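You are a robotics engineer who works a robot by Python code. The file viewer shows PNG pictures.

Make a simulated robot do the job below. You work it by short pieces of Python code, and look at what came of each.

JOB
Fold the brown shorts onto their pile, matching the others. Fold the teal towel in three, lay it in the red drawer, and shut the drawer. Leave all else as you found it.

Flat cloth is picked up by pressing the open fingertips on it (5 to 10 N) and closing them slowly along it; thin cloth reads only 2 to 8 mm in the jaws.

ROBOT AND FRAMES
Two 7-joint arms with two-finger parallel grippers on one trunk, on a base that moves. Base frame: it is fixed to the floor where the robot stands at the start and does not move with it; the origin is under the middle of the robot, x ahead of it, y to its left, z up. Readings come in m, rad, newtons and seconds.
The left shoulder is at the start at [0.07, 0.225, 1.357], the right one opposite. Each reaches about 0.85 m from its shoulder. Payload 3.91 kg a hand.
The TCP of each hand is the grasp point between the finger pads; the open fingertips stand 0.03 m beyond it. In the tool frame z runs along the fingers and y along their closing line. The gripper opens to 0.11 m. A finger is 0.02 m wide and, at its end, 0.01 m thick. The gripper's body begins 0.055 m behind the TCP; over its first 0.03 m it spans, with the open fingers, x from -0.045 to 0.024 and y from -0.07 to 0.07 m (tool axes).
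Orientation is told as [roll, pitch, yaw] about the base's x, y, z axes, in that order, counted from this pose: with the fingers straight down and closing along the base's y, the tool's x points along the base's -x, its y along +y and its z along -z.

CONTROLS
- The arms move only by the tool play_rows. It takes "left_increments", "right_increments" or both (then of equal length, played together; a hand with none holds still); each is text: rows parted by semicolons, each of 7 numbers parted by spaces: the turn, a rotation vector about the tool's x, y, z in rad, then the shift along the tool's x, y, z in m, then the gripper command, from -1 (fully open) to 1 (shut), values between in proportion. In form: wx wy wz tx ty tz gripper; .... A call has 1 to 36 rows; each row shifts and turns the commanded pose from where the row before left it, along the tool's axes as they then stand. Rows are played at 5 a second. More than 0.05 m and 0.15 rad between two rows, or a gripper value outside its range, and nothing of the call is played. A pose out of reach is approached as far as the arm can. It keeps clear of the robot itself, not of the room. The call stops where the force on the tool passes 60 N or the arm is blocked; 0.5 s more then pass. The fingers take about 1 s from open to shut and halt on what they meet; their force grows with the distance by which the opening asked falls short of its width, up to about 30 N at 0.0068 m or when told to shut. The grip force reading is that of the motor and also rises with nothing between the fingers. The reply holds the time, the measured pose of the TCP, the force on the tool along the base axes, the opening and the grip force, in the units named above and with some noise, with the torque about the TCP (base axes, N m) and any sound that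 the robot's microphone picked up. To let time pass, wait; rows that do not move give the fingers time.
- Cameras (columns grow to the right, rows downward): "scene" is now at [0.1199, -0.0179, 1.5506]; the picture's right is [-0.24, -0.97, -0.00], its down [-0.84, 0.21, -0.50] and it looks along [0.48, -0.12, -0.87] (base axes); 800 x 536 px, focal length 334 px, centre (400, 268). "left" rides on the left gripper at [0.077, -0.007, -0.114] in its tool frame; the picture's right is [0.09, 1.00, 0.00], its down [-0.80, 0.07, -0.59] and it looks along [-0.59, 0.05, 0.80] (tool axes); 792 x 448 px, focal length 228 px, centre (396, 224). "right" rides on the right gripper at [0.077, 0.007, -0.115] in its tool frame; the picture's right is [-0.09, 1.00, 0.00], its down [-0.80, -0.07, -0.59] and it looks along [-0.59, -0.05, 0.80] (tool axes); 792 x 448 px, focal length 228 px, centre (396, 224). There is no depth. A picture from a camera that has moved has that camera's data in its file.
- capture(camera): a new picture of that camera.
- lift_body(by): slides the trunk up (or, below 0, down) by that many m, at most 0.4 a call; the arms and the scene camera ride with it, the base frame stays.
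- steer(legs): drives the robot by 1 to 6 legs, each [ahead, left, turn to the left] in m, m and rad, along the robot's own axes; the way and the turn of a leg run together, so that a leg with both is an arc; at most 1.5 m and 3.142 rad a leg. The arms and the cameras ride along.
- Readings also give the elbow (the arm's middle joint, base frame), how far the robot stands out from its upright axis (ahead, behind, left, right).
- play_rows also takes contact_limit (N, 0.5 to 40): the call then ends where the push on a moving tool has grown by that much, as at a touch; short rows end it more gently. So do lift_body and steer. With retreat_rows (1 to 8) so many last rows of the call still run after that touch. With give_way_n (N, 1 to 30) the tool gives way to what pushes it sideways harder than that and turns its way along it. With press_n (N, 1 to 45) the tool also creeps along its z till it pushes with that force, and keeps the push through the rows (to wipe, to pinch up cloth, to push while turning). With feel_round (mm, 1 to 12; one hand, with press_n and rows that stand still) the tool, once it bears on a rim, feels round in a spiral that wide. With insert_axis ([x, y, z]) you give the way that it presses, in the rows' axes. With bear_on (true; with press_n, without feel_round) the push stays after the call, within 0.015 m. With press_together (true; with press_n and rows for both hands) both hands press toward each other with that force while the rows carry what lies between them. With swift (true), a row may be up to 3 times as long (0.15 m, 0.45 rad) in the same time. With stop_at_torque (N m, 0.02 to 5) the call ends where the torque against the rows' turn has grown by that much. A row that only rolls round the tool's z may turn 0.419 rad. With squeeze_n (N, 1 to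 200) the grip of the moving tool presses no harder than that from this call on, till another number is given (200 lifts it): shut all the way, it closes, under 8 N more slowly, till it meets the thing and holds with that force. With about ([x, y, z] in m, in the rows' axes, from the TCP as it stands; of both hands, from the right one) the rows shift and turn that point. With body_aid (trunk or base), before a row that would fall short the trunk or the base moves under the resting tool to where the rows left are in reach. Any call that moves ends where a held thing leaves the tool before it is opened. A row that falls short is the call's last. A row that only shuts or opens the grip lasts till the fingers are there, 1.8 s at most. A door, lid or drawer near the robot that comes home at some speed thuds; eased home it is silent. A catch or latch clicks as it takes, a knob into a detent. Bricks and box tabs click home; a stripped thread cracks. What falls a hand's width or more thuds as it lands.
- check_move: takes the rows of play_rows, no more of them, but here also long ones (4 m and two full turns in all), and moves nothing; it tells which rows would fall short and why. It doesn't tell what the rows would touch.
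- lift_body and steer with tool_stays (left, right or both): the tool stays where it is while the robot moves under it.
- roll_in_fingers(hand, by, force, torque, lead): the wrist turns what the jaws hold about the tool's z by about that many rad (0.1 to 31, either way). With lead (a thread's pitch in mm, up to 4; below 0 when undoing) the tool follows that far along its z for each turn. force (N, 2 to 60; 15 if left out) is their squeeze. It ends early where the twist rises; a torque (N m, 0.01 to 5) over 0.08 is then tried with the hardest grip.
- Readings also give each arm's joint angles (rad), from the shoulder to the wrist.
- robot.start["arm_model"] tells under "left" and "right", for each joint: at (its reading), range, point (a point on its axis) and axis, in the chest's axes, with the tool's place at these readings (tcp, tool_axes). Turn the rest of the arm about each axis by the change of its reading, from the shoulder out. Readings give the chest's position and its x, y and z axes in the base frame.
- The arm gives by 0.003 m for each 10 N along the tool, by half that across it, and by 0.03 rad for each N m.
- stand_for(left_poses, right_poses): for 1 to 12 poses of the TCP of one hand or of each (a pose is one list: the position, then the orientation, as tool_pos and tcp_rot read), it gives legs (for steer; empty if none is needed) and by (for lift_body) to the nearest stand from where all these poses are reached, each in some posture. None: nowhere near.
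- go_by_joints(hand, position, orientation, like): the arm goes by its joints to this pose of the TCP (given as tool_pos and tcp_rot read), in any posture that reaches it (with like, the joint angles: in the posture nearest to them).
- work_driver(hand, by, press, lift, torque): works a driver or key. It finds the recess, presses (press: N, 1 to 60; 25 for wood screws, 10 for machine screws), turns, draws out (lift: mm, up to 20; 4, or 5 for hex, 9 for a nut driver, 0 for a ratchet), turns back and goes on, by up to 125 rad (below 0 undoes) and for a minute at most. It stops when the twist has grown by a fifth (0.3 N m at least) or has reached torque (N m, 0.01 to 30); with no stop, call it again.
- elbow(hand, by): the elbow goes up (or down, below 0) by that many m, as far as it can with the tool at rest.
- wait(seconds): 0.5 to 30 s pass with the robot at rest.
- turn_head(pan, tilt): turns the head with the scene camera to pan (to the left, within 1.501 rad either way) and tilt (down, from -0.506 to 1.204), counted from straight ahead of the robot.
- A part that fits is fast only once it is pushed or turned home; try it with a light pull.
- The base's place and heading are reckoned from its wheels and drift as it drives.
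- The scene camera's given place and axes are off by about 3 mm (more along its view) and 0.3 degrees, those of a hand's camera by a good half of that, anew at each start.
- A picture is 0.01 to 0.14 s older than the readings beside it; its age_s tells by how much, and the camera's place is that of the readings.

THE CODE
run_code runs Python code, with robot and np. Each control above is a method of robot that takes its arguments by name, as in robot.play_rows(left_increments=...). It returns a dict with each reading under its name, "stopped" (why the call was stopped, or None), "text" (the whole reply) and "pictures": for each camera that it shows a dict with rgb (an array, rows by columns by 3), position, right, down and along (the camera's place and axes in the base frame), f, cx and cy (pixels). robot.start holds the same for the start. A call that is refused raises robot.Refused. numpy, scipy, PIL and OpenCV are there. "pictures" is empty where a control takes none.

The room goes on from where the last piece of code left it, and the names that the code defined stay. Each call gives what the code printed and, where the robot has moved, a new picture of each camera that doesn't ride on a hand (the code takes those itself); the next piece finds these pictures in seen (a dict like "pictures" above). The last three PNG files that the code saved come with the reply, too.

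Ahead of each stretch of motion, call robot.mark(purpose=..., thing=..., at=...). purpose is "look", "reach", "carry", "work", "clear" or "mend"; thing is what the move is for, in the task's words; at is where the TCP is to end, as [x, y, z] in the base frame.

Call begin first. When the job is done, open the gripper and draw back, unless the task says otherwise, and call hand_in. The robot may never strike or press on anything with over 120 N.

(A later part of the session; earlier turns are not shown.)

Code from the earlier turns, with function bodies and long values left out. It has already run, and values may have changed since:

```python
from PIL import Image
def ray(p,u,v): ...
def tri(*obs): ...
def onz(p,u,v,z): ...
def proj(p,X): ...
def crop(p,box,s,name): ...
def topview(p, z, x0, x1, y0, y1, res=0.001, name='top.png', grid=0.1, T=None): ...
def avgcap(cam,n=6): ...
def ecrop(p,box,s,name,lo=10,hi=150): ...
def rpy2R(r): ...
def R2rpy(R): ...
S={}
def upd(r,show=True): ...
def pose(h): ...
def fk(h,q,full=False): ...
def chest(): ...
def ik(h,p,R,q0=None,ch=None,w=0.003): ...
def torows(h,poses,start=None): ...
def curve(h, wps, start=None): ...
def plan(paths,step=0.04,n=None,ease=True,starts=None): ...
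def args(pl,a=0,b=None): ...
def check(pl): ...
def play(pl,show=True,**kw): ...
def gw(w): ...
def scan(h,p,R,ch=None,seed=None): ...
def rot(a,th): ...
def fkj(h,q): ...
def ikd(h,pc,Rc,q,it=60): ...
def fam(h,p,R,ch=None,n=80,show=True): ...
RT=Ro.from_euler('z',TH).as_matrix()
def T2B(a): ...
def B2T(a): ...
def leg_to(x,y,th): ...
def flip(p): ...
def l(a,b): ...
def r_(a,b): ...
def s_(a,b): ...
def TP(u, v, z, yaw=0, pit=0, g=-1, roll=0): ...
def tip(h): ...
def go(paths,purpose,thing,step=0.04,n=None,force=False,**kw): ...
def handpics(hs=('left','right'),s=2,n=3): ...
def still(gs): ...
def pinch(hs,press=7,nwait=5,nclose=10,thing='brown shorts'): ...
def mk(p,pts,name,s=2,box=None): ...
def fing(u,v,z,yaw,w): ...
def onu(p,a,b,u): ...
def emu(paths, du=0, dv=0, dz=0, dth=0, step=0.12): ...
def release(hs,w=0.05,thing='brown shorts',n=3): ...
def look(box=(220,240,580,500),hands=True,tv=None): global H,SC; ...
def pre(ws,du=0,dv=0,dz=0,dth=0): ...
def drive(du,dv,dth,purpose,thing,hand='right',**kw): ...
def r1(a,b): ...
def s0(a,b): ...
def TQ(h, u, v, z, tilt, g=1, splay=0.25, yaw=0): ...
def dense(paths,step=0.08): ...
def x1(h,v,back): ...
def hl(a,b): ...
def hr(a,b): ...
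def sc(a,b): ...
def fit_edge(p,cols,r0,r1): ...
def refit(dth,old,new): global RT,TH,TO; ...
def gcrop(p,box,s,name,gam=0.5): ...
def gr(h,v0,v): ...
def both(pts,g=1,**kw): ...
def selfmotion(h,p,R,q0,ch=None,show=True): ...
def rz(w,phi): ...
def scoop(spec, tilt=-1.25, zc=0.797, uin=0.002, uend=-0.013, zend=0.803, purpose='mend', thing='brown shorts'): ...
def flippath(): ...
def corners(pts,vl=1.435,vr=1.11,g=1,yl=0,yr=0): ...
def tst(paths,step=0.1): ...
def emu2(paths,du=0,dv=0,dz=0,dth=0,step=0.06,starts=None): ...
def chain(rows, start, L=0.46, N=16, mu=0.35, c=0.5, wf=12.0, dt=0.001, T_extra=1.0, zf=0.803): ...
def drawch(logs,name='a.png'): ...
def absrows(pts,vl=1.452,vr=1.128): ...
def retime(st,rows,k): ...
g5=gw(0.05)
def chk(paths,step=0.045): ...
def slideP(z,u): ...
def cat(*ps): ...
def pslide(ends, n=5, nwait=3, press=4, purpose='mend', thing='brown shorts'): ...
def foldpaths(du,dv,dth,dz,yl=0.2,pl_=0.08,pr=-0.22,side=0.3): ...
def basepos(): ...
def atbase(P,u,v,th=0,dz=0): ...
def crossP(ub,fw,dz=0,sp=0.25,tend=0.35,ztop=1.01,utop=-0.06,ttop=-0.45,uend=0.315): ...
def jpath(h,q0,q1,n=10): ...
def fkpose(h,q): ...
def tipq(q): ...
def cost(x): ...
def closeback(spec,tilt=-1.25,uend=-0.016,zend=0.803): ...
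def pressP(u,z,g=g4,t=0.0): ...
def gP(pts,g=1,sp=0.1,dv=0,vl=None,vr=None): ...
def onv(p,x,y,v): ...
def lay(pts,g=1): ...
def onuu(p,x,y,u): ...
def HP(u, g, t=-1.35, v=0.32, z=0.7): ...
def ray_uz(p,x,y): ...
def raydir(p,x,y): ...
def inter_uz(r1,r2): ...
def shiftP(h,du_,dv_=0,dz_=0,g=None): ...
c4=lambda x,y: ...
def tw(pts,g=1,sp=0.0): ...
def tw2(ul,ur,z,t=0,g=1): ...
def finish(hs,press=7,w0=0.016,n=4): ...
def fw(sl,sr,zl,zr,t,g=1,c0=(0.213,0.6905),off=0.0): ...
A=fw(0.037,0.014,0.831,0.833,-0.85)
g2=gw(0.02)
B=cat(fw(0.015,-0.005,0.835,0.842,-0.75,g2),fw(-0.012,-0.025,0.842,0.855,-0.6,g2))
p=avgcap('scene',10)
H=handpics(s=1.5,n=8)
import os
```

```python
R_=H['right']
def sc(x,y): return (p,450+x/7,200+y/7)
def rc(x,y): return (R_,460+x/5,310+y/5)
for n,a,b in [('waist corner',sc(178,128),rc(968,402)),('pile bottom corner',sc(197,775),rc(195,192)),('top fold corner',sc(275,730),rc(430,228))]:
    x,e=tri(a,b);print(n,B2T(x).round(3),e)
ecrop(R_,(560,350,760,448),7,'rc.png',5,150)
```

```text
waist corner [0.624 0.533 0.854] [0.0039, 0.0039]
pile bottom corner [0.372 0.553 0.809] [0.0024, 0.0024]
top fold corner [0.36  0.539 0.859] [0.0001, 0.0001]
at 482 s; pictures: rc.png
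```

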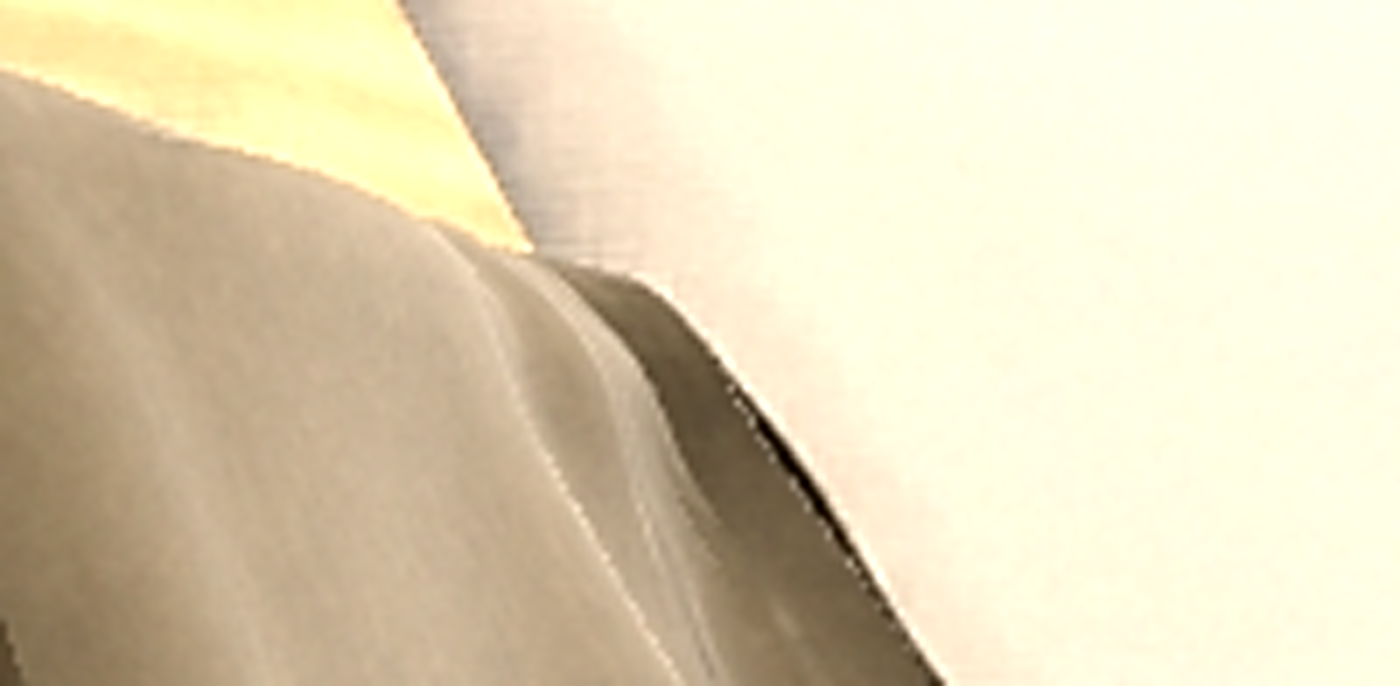

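```python
L,R_=H['left'],H['right']
for x,y in [(335,608),(400,601),(500,595),(600,581),(700,556)]:
    pass
p=avgcap('scene',6)
im=topview(p,0.808,0.15,0.40,0.52,0.88,res=0.0003,name='top.png',grid=0.025,T=T2B)
al=0.15
def pw(s,z,t,g=1,c0=(0.204,0.692),hw=0.09,a=None,dl=0,dr=0):
    a=al if a is None else a
    e=np.array([np.cos(a),np.sin(a)]);n=np.array([-np.sin(a),np.cos(a)]);c=np.array(c0)
    return {'left':[TQ('left',*(c+e*(s+dl)+hw*n),z,t,g,splay=0.0,yaw=a)],'right':[TQ('right',*(c+e*(s+dr)-hw*n),z,t,g,splay=0.0,yaw=a)]}
A=cat(pw(0.008,0.85,-0.3,g5),pw(0.013,0.814,-0.18,g5))
print(chk(A,0.02))
Lf=cat(pw(0.03,0.87,-0.25),pw(0.07,0.97,-0.3,a=0.0))
print(chk(cat(A,Lf),0.02))
print(S['stands out'] if 'stands out' in S else [k for k in S if 'stand' in k], S.get('chest'))
```

```text
(10, 'every row is in reach')
(18, 'left hand would fall short: row 17, 18 (row 17: joint 6 at its end (1 is at the shoulder); short by 0.008 m and 0.017 rad; another posture of the arm reaches the last pose; with body_aid the robot looks for a place from which the rows are in reach)')
[0.37, 0.26, 0.47, 0.56] None
at 482 s; pictures: scene, top.png
```

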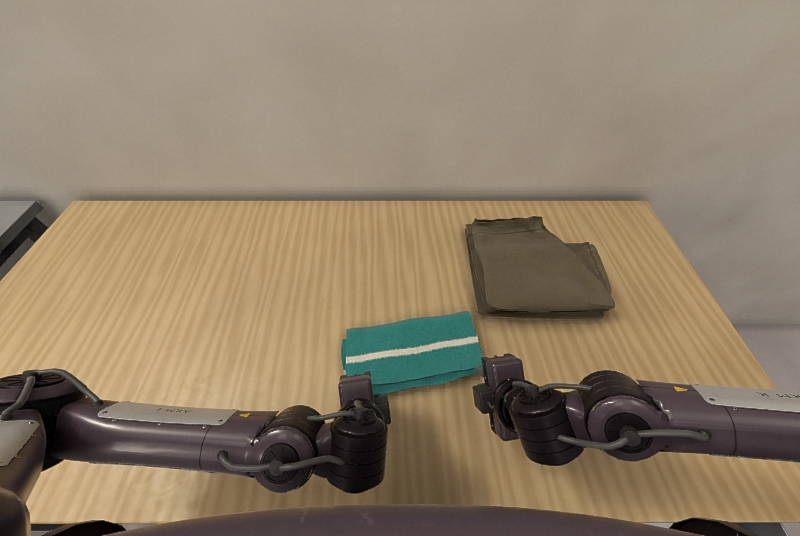

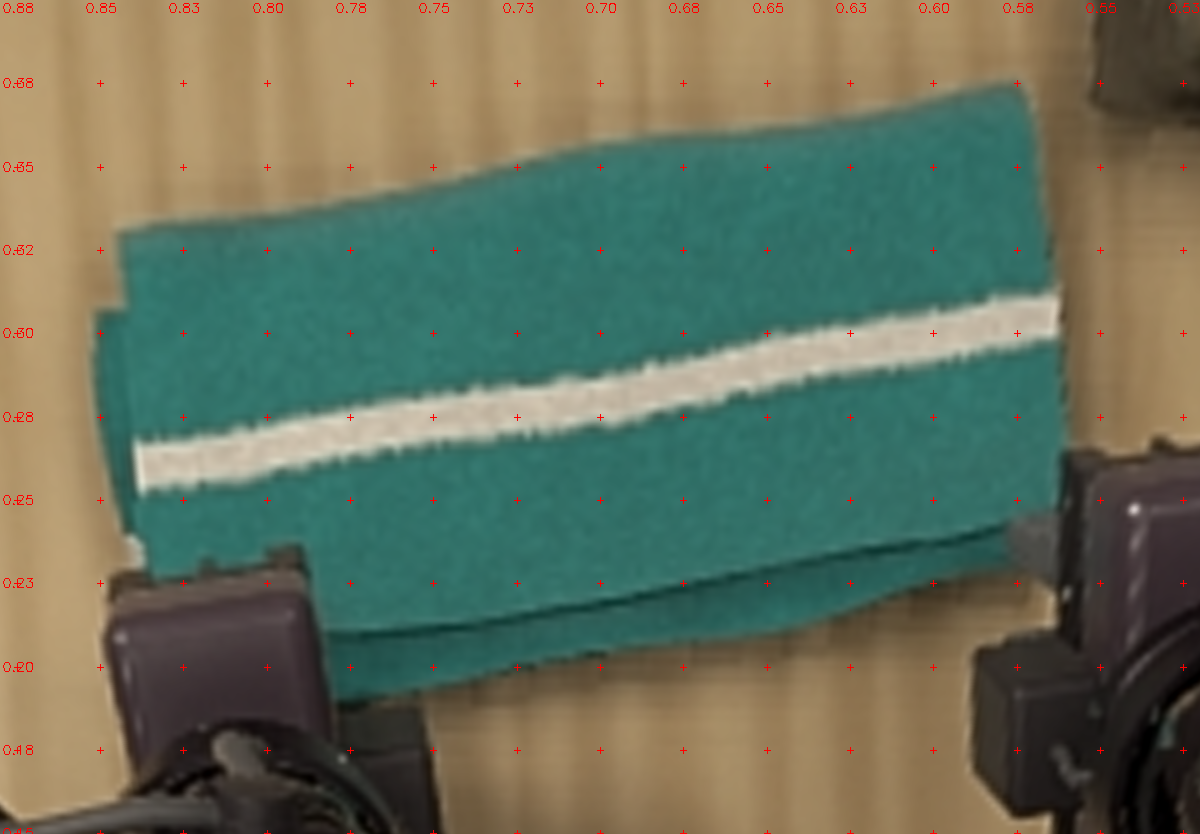

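```python
al=0.16;C0=(0.206,0.692)
A=cat(pw(0.009,0.852,-0.3,g5,C0,dl=-0.002,dr=0.002),pw(0.013,0.815,-0.18,g5,C0,dl=-0.002,dr=0.002))
r=go(A,'reach','teal towel',step=0.02,show=False)
H=handpics(s=1.5)
print(tip('left'),tip('right'))
```

```text
CHECK 10 rows: every row is in reach
[0.2021431  0.78259801 0.81438469] [0.23504018 0.60466296 0.81348475]
at 484 s; pictures: scene, left.png, right.png
```

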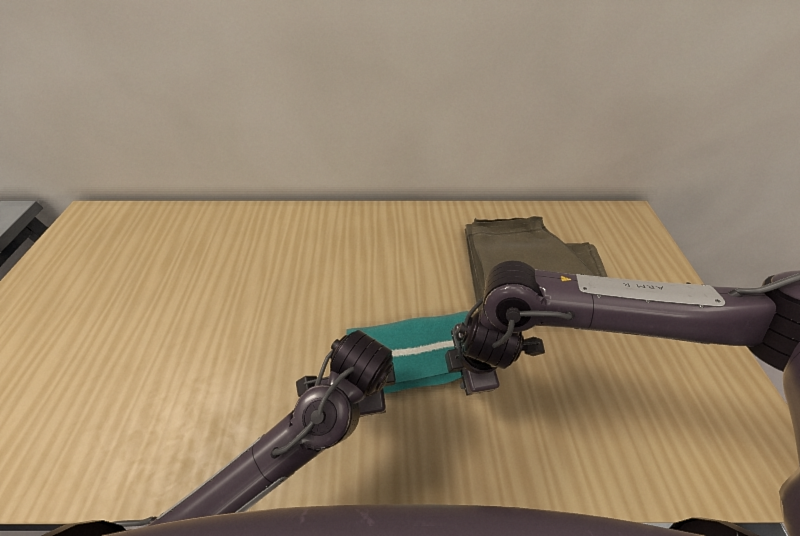

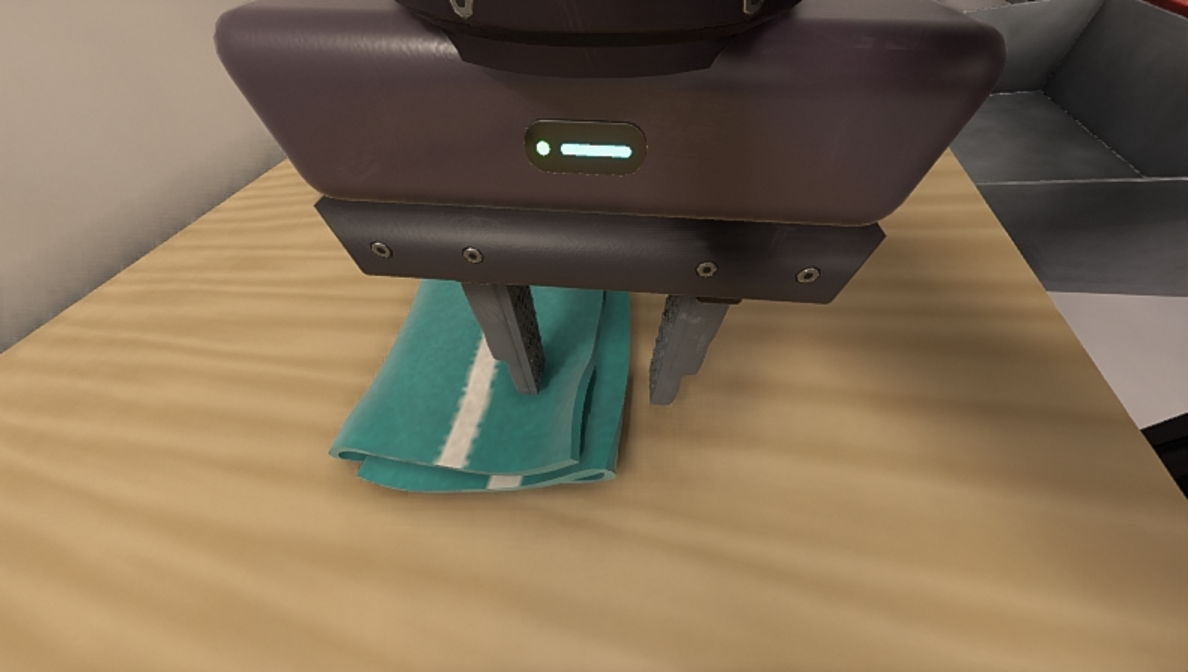

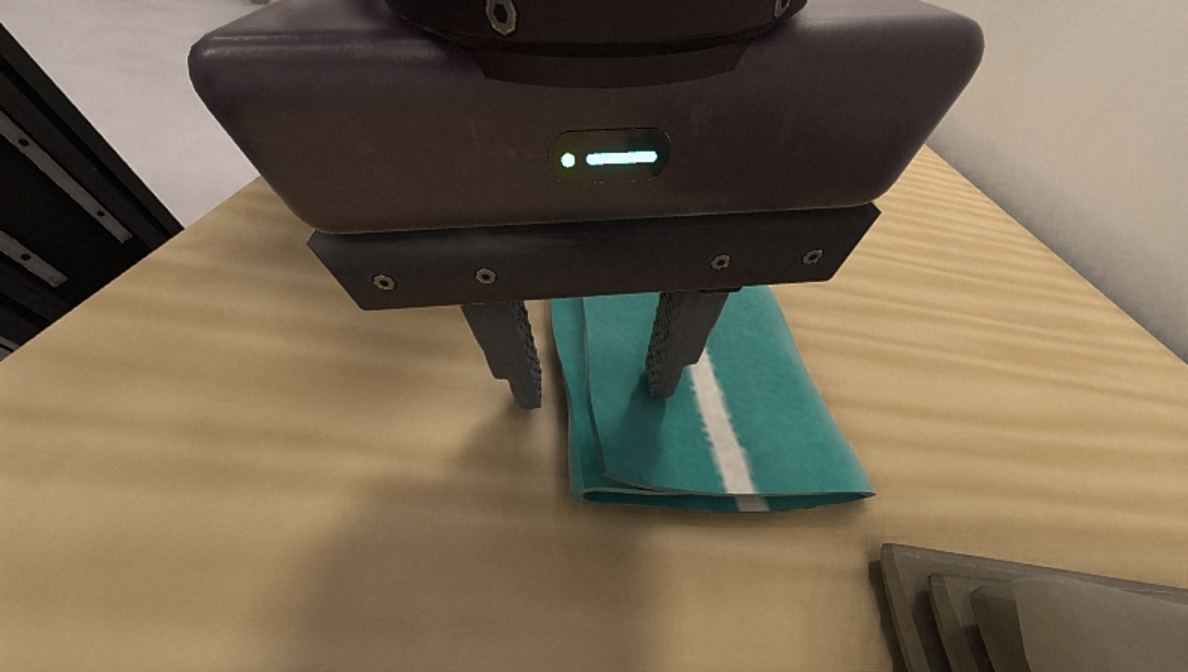

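```python
r=pinch(['left','right'],press=7,nwait=5,nclose=8,thing='teal towel')
H=handpics(s=1.5,n=4)
```

```text
t 488.2 stopped None
  left [0.8221, 0.2599, 0.8406] [0.183, -0.007, -1.576] F [-1.7, -1.1, 9.1] w 0.0087 gf 28.1 q [-0.035, 0.346, -0.852, 2.072, 0.346, -1.695, -0.855] elb [0.6, 0.561, 0.968]
  right [0.8267, 0.0812, 0.8398] [-0.189, 0.002, 1.573] F [-1.9, -1.2, 9.2] w 0.0087 gf 26.0 q [1.169, 0.735, -1.682, 2.012, -1.239, -0.595, 1.025] elb [0.69, -0.188, 1.161]
  ["left joints allow a turn about the tool's z of: [2.967, -0.524]", "right joints allow a turn about the tool's z of: [2.094, -4.363]"]
left tip [0.2032 0.7815 0.8111]
right tip [0.2366 0.606  0.8103]
at 488 s; pictures: scene, left.png, right.png
```

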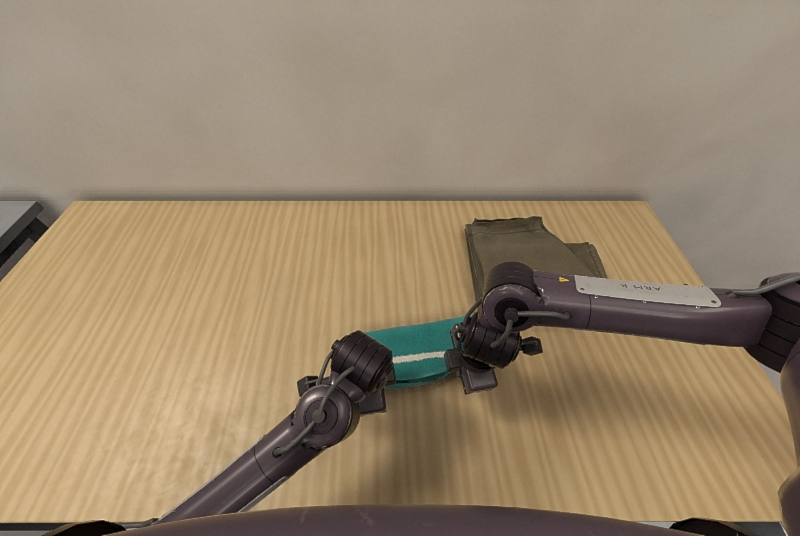

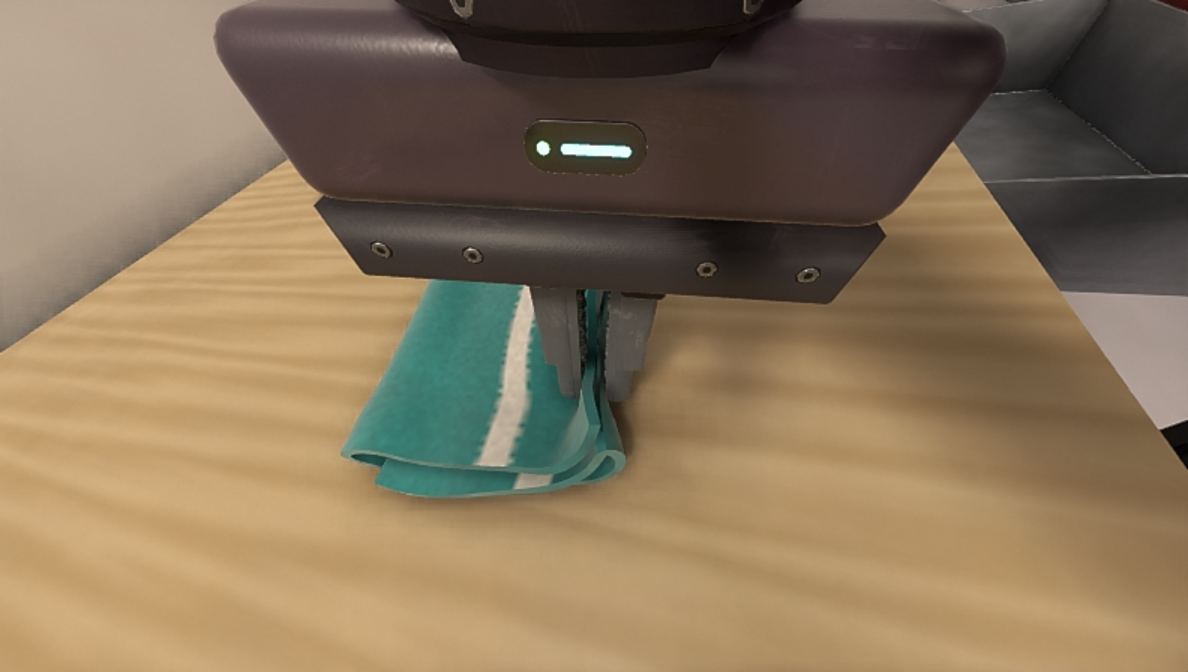

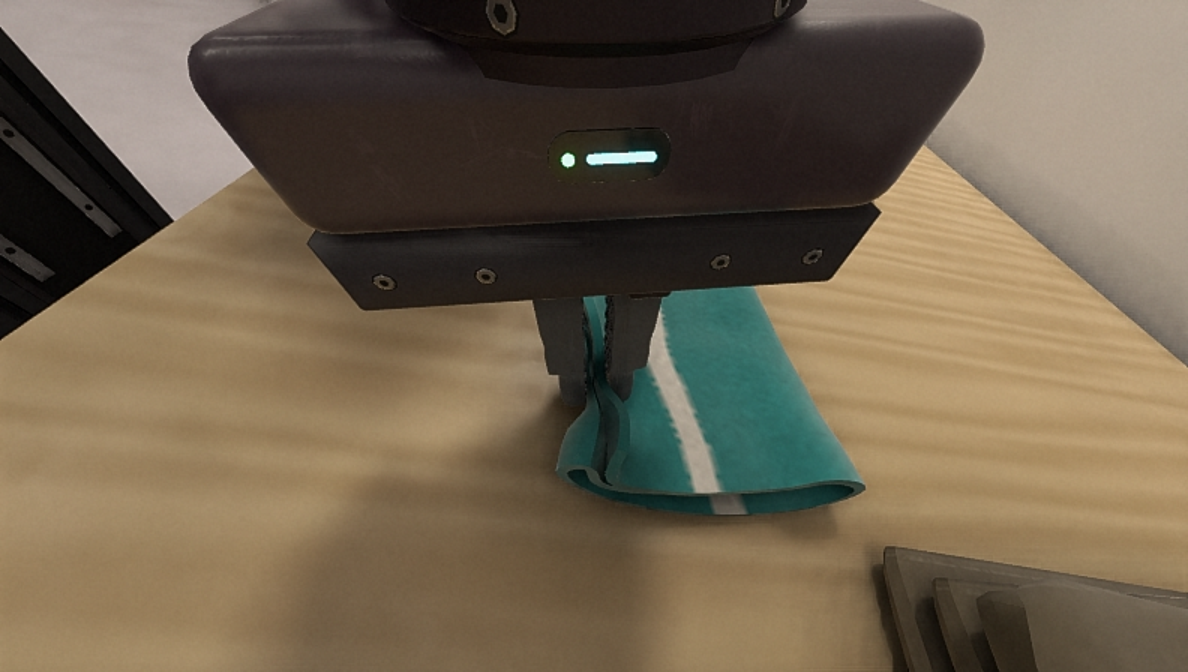

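```python
def dw(u,z,t,g=1,vc=0.32,hw=0.0895): return pw(0,z,t,g,c0=(u,vc),hw=hw,a=0.0)
for top in [(0.27,0.96,-0.3),(0.27,0.96,-0.5),(0.30,0.96,-0.45),(0.33,0.96,-0.4)]:
    Lf=cat(pw(0.03,0.865,-0.25,1,C0,hw=0.0895,a=0.13),dw(top[0],top[1],top[2],vc=0.70))
    print(top,chk(Lf,0.03))
print([ (k,S[k]) for k in S if 'trunk' in k or 'chest' in k])
```

```text
(0.27, 0.96, -0.3) (8, 'every row is in reach')
(0.27, 0.96, -0.5) (8, 'every row is in reach')
(0.3, 0.96, -0.45) (8, 'every row is in reach')
(0.33, 0.96, -0.4) (9, 'every row is in reach')
[('trunk travel left (down, up)', [-0.75, 0.19]), ('chest position', [0.4774, 0.2641, 1.2552]), ('chest axes', [[0.9861, -0.1661, -0.0011], [0.1661, 0.9861, 0.0006], [0.001, -0.0008, 1.0]])]
at 488 s; pictures: scene
```

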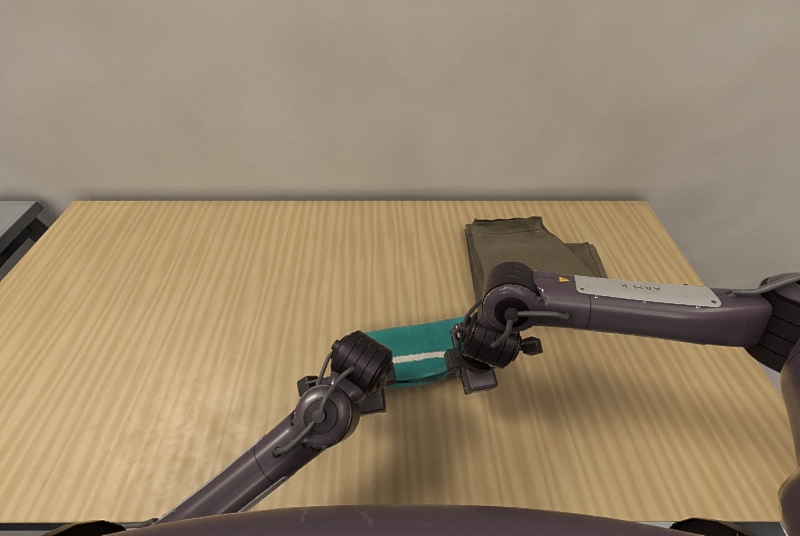

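```python
b=basepos()
Lf=cat(pw(0.04,0.865,-0.25,1,C0,hw=0.0895,a=0.12),dw(0.33,0.96,-0.3,vc=0.725))
def lay(t=-0.4): return cat(dw(-0.095,0.90,-0.25),dw(-0.085,0.775,-0.2),dw(-0.125,0.715,-0.3),dw(-0.17,0.668,t))
def PF(u,v=0.32,z=0.745,t=-0.9,g=1): return TQ('right',u,v,z,t,g,splay=0.0)
for bu,bv,dz in [(-0.60,0.32,0),(-0.60,0.32,-0.1),(-0.66,0.32,0),(-0.66,0.32,-0.1),(-0.60,0.45,0),(-0.62,0.5,-0.1)]:
    print(bu,bv,dz,chk(cat(Lf,atbase(lay(),bu,bv,0,dz)),0.04))
```

```text
-0.6 0.32 0 (16, 'every row is in reach')
-0.6 0.32 -0.1 (16, 'left hand would fall short: row 7, 8 (row 7: joint 6 at its end (1 is at the shoulder); short by 0.009 m and 0.0 rad; another posture of the arm reaches the last pose; with body_aid the robot looks for a place from which the rows are in reach)')
-0.66 0.32 0 (17, 'every row is in reach')
-0.66 0.32 -0.1 (17, 'every row is in reach')
-0.6 0.45 0 (20, 'every row is in reach')
-0.62 0.5 -0.1 (22, "left hand would fall short: row 12, 16, 17 (row 12: the arm would meet the robot's body; short by 0.022 m and 0.0 rad; the last pose is in reach with the trunk moved by -0.35 m; with body_aid the robot looks for a place from which the rows are in reach)")
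at 488 s; pictures: scene
```

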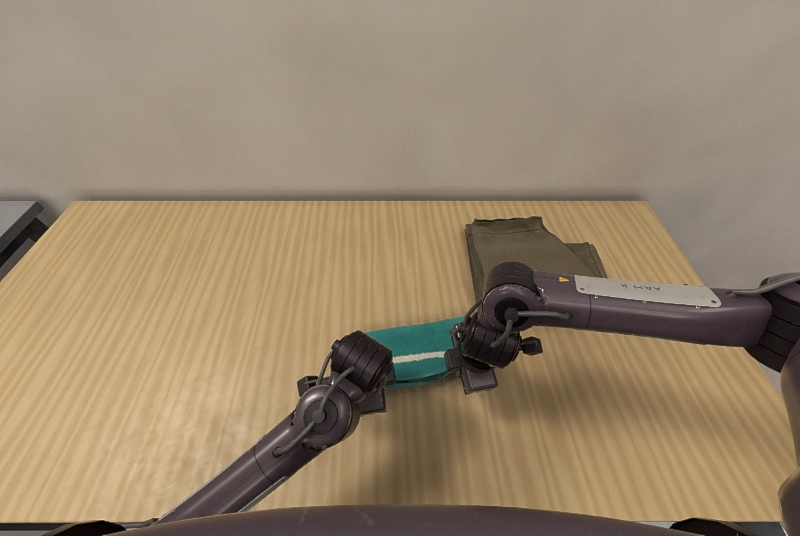

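```python
def shutp(t0=-0.7,t1=-0.9,v=0.32):
    return {'right':[TQ('right',-0.19,0.23,0.80,-0.4,1,splay=0.0),TQ('right',-0.33,0.5*(0.23+v),0.83,-0.5,1,splay=0.0),PF(-0.365,v,0.77,t0),PF(-0.34,v,0.745,t0),PF(-0.17,v,0.745,t1),PF(0.0,v,0.745,t1)]}
for bu,bv,t0,v in [(-0.66,0.32,-0.6,0.25),(-0.66,0.40,-0.7,0.30),(-0.66,0.45,-0.7,0.30),(-0.70,0.40,-0.7,0.30),(-0.70,0.32,-0.7,0.30),(-0.66,0.42,-0.5,0.30)]:
    P=cat(Lf,atbase(lay(),bu,bv));P={'right':P['right']+atbase(shutp(t0,-0.9,v),bu,bv)['right']}
    print(bu,bv,t0,v,chk(P,0.04), chk(cat(Lf,atbase(lay(),bu,bv)),0.04))
```

```text
-0.66 0.32 -0.6 0.25 (19, 'every row is in reach') (17, 'every row is in reach')
-0.66 0.4 -0.7 0.3 (20, 'every row is in reach') (18, 'every row is in reach')
-0.66 0.45 -0.7 0.3 (20, 'every row is in reach') (20, "left hand would fall short: row 13, 14, 15 (row 13: the arm would meet the robot's body; short by 0.026 m and 0.017 rad; another posture of the arm reaches the last pose; with body_aid the robot looks for a place from which the rows are in reach)")
-0.7 0.4 -0.7 0.3 (20, 'every row is in reach') (18, 'every row is in reach')
-0.7 0.32 -0.7 0.3 (19, 'right hand would fall short: row 13, 14, 15, 16, 17, 18, 19 (row 13: the arm would meet the other arm; short by 0.007 m and 0.017 rad; another posture of the arm reaches the last pose; with body_aid the robot looks for a place from which the rows are in reach)') (18, 'every row is in reach')
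-0.66 0.42 -0.5 0.3 (19, 'every row is in reach') (18, 'every row is in reach')
at 488 s; pictures: scene
```

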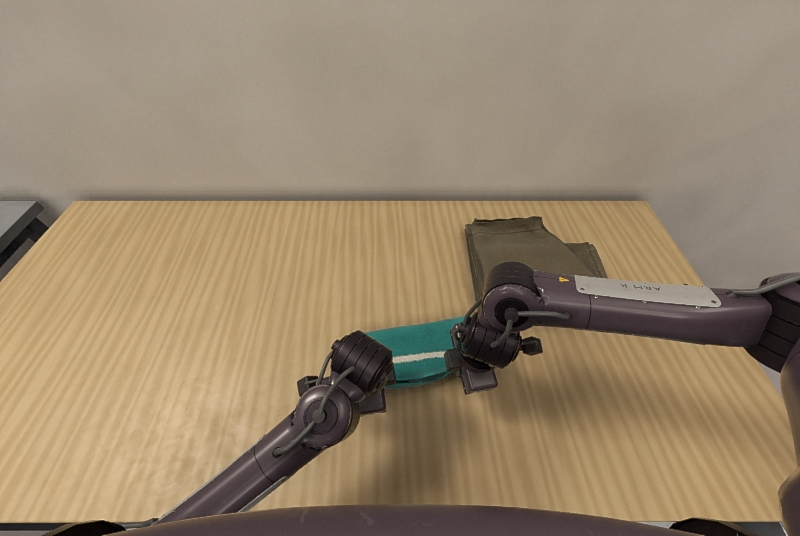

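```python
r=go(Lf,'carry','teal towel',step=0.03)
H=handpics(s=1.5,n=3)
```

```text
CHECK 9 rows: every row is in reach
t 490.5 stopped None
  left [0.9502, 0.2741, 0.9848] [0.29, 0.005, -1.728] F [-1.1, 0.2, -1.1] w 0.0072 gf 24.1 q [0.255, 0.143, -0.541, 2.066, 0.251, -1.976, -1.246] elb [0.679, 0.492, 0.971]
  right [0.921, 0.0964, 0.9841] [-0.297, 0.003, 1.412] F [-0.3, -0.2, -1.4] w 0.007 gf 20.8 q [1.829, 0.532, -1.911, 1.988, -1.253, -0.178, 1.424] elb [0.742, -0.146, 1.317]
  ["left joints allow a turn about the tool's z of: [2.094, -0.524]", "right joints allow a turn about the tool's z of: [1.571, -4.712]"]
at 491 s; pictures: scene, left.png, right.png
```

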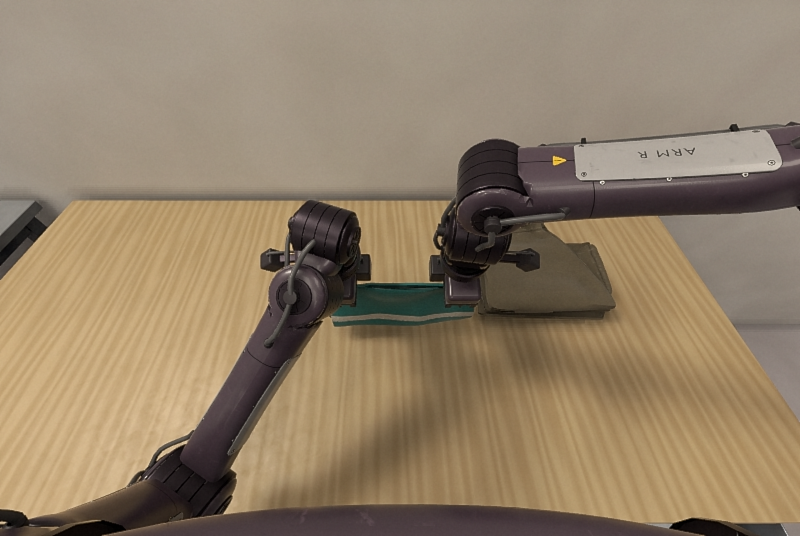

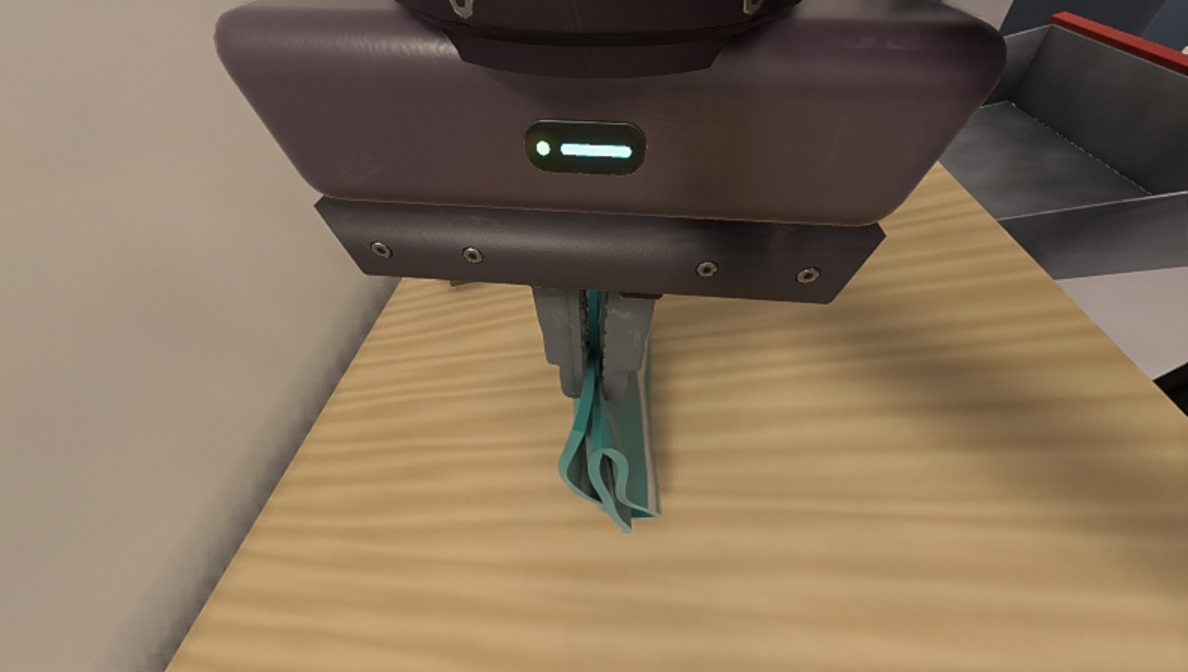

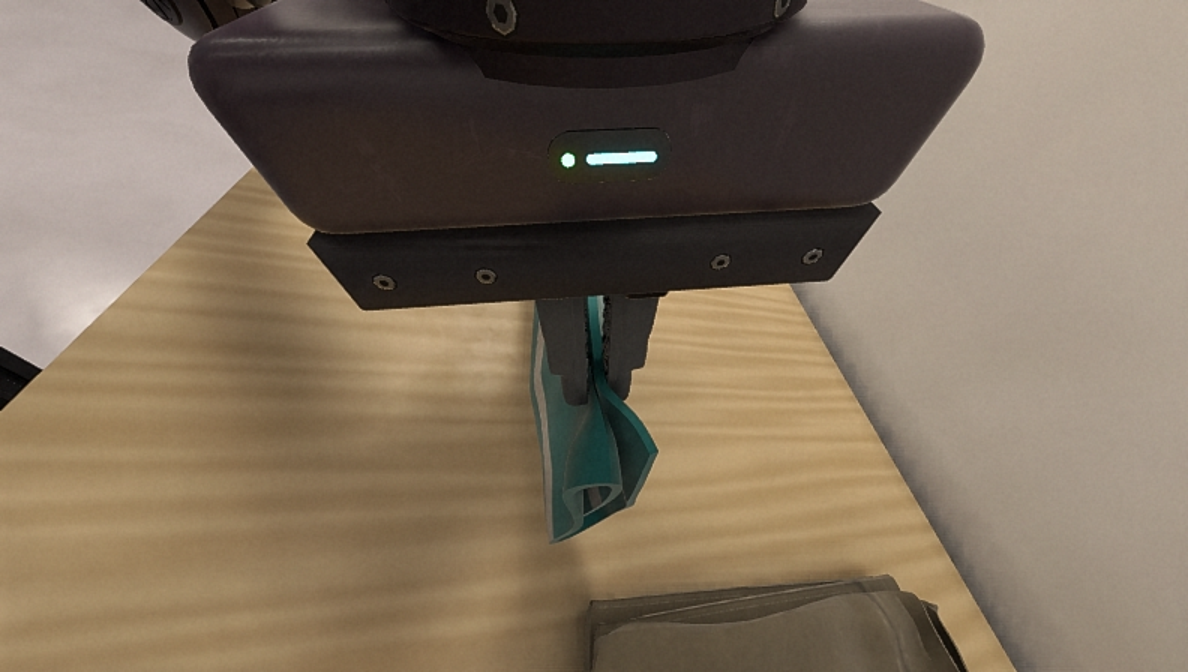

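```python
b=basepos();print(b)
robot.mark(purpose='carry',thing='teal towel',at=[float(x) for x in pose('right')[0]+RT@np.array([-0.515,-0.38,0])])
r=upd(robot.steer(legs=[[-0.25,-0.03,0.0],[-0.262,-0.35,0.0]]))
print(basepos(),tip('left'),tip('right'))
H=handpics(s=1.5,n=3)
p=avgcap('scene',6)
Image.fromarray(p['rgb']).resize((1600,1072),Image.BICUBIC).save('scene2.png')
```

```text
(np.float64(-0.14630587878589946), np.float64(0.7300167473114024), np.float64(-0.0047376534583379315))
t 495.4 stopped None
  left [0.3991, -0.0126, 0.9852] [0.293, 0.003, -1.728] F [-1.1, -0.1, 0.9] w 0.0072 gf 23.5 q [0.257, 0.145, -0.543, 2.068, 0.251, -1.972, -1.243] elb [0.128, 0.207, 0.971]
  right [0.3693, -0.19, 0.9843] [-0.298, 0.004, 1.412] F [0.8, -1.4, -1.5] w 0.007 gf 20.5 q [1.829, 0.534, -1.911, 1.99, -1.253, -0.18, 1.424] elb [0.191, -0.432, 1.317]
(np.float64(-0.6439138539729378), np.float64(0.36163911086986184), np.float64(-0.007737653458337934)) [-0.16729319  0.4440654   0.95647868] [-0.16807826  0.26396796  0.95562246]
at 496 s; pictures: scene, left.png, right.png, scene2.png
```

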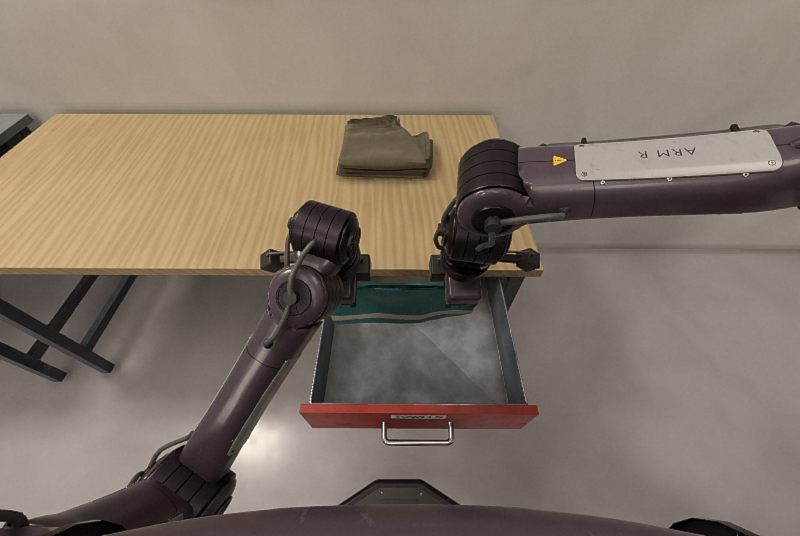

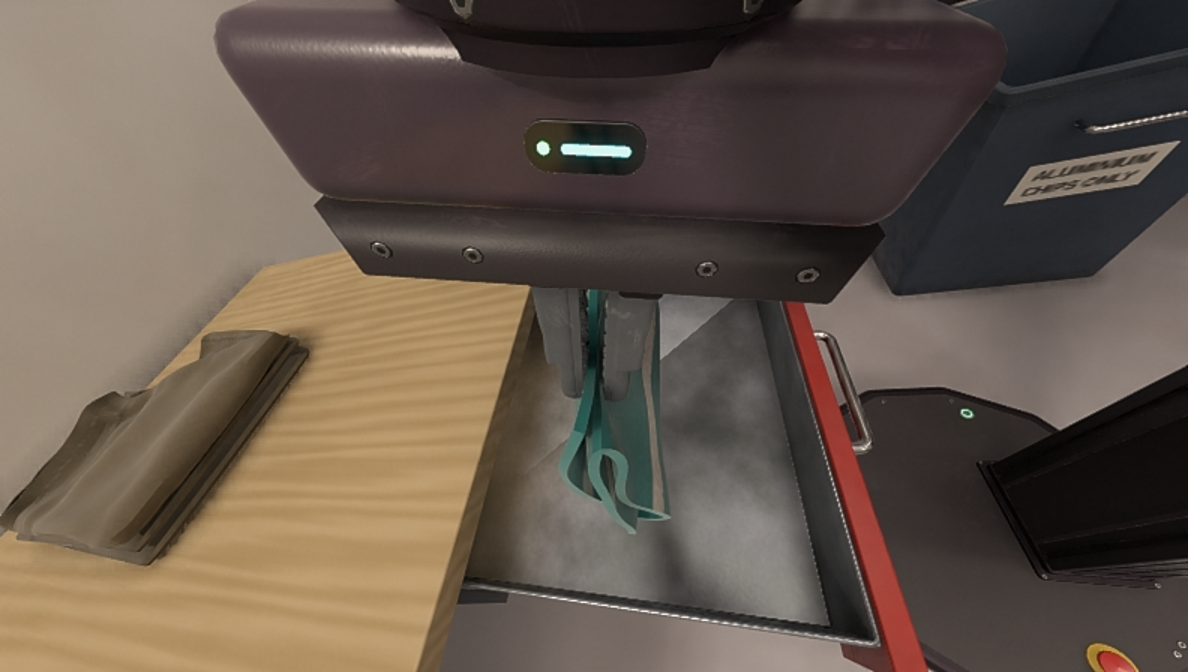

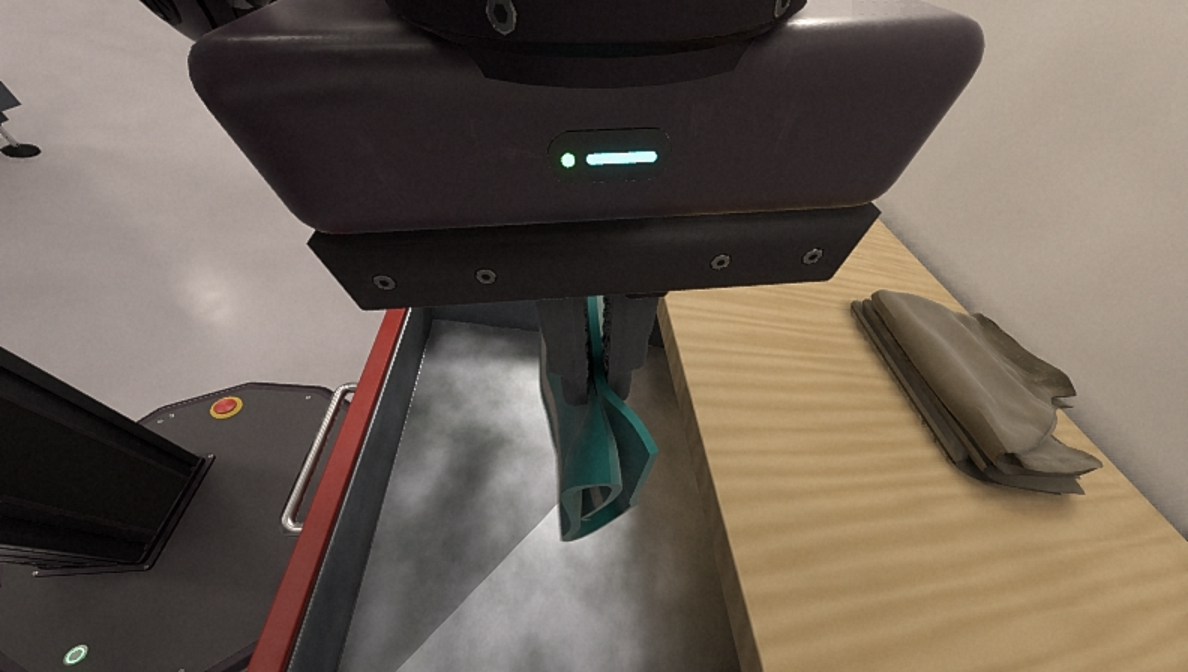

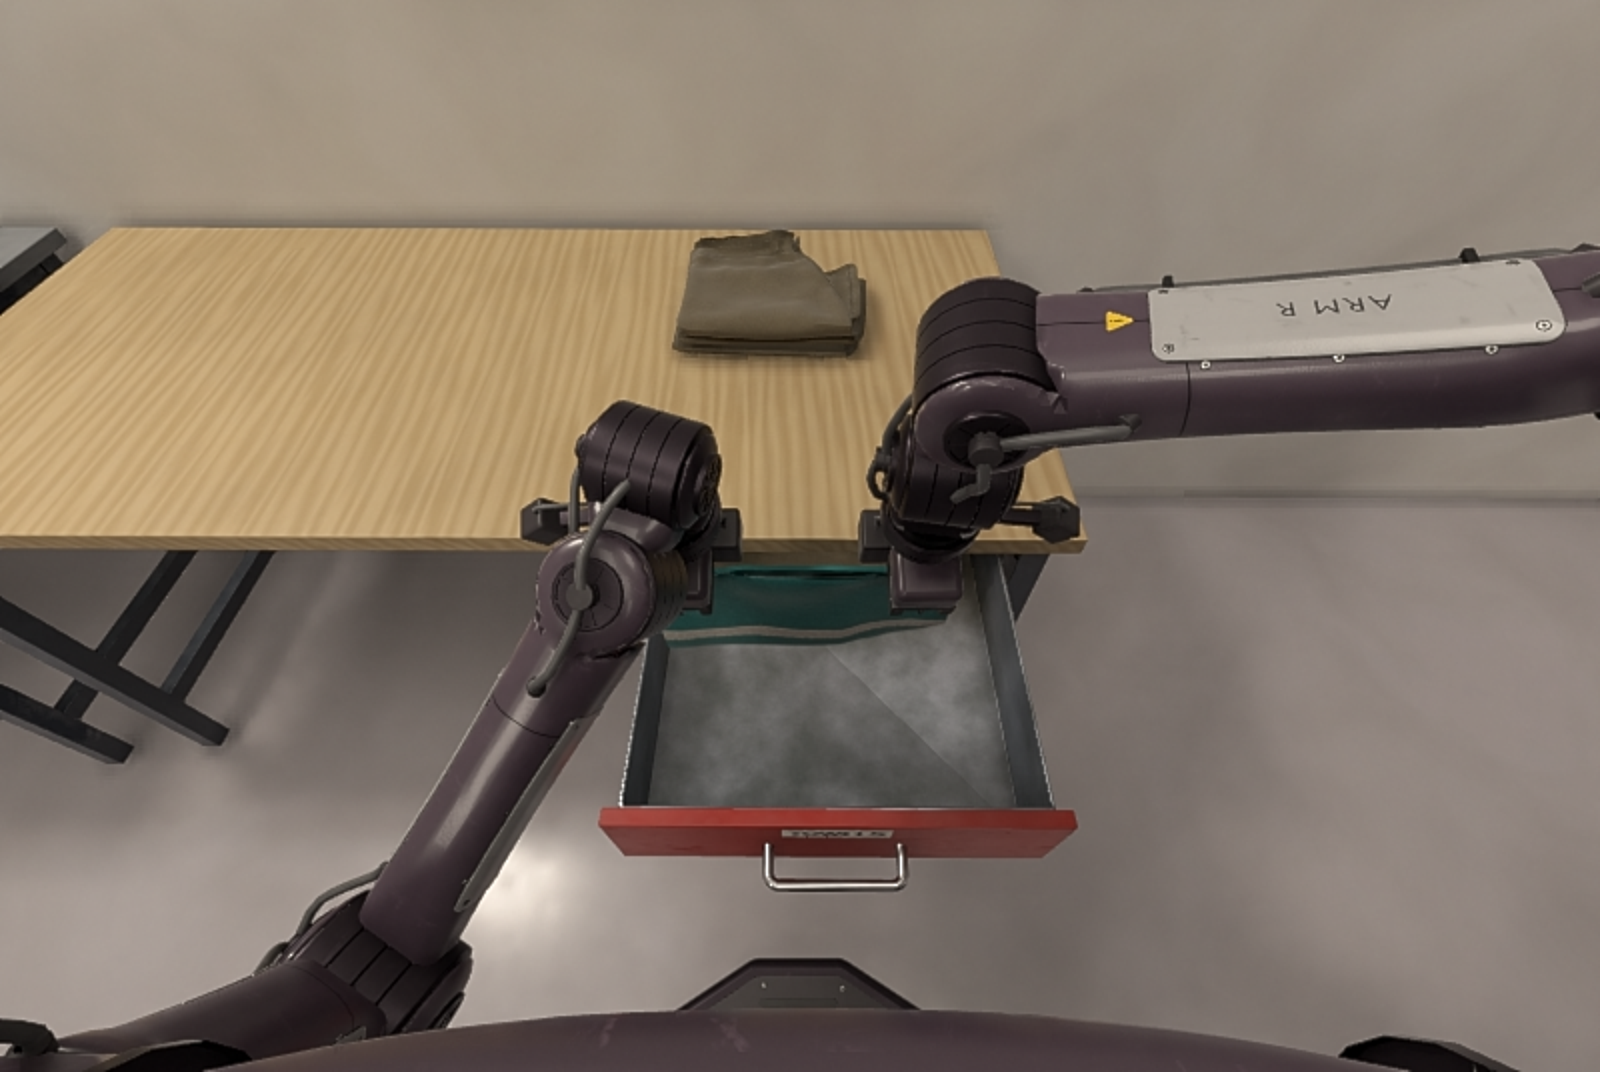

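```python
for n,xy,z in [('panel inner L',(603,809),0.77),('panel inner R',(1073,811),0.77),('panel outer L',(599,826),0.77),('panel outer R',(1077,828),0.77),('table corner',(1086,541),0.80),('table edge',(20,536),0.8),('table edge mid',(800,540),0.8),
  ('wall L',(622,803),0.757),('wall R',(1053,805),0.757),('floor L',(647,800),0.648),('floor R',(1016,802),0.648),('handle',(835,887),0.6956)]:
    print(n,B2T(onz(p,xy[0]/2,xy[1]/2,z)).round(3))
L,R_=H['left'],H['right']
print('towel bottom L',B2T(onv(L,668/1.5,517/1.5,0)) if 0 else onv(L,668/1.5,517/1.5,0.495).round(3),'R',onv(R_,563/1.5,540/1.5,0.213).round(3))
```

```text
panel inner L [-0.314  0.554  0.77 ]
panel inner R [-0.318  0.087  0.77 ]
panel outer L [-0.33   0.555  0.77 ]
panel outer R [-0.334  0.088  0.77 ]
table corner [-0.003 -0.001  0.8  ]
table edge [0.013 1.336 0.8  ]
table edge mid [0.    0.356 0.8  ]
wall L [-0.304  0.539  0.757]
wall R [-0.309  0.101  0.757]
floor L [-0.269  0.538  0.648]
floor R [-0.273  0.104  0.648]
handle [-0.371  0.322  0.696]
towel bottom L [-0.198  0.495  0.934] R [-0.163  0.213  0.866]
at 496 s; pictures: none, as the robot has not moved
```

```python
D=cat(dw(-0.10,0.90,-0.3),dw(-0.062,0.815,-0.25),dw(-0.066,0.775,-0.25),dw(-0.102,0.727,-0.3),dw(-0.14,0.692,-0.3),dw(-0.172,0.668,-0.3))
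print(chk(D,0.03))
r=go(D,'carry','teal towel',step=0.028)
print(tip('left'),tip('right'))
H=handpics(s=1.5,n=3)
```

```text
(15, 'every row is in reach')
CHECK 16 rows: every row is in reach
t 502.4 stopped None
  left [0.3891, -0.0452, 0.6965] [0.295, -0.002, -1.731] F [-1.0, 0.6, 0.6] w 0.007 gf 23.5 q [0.037, 0.037, -0.583, 1.4, 0.279, -1.145, -1.244] elb [0.059, 0.185, 0.955]
  right [0.3612, -0.2226, 0.6973] [-0.302, 0.0, 1.407] F [0.7, -0.7, 0.3] w 0.007 gf 20.0 q [1.222, 0.435, -2.161, 1.457, -0.627, -0.494, 0.958] elb [0.193, -0.407, 1.149]
  ["left joints allow a turn about the tool's z of: [4.363, -0.698]", "right joints allow a turn about the tool's z of: [4.712, -4.189]"]
[-0.17187114  0.41011322  0.66779599] [-0.17072442  0.23056074  0.66865769]
at 502 s; pictures: scene, left.png, right.png
```

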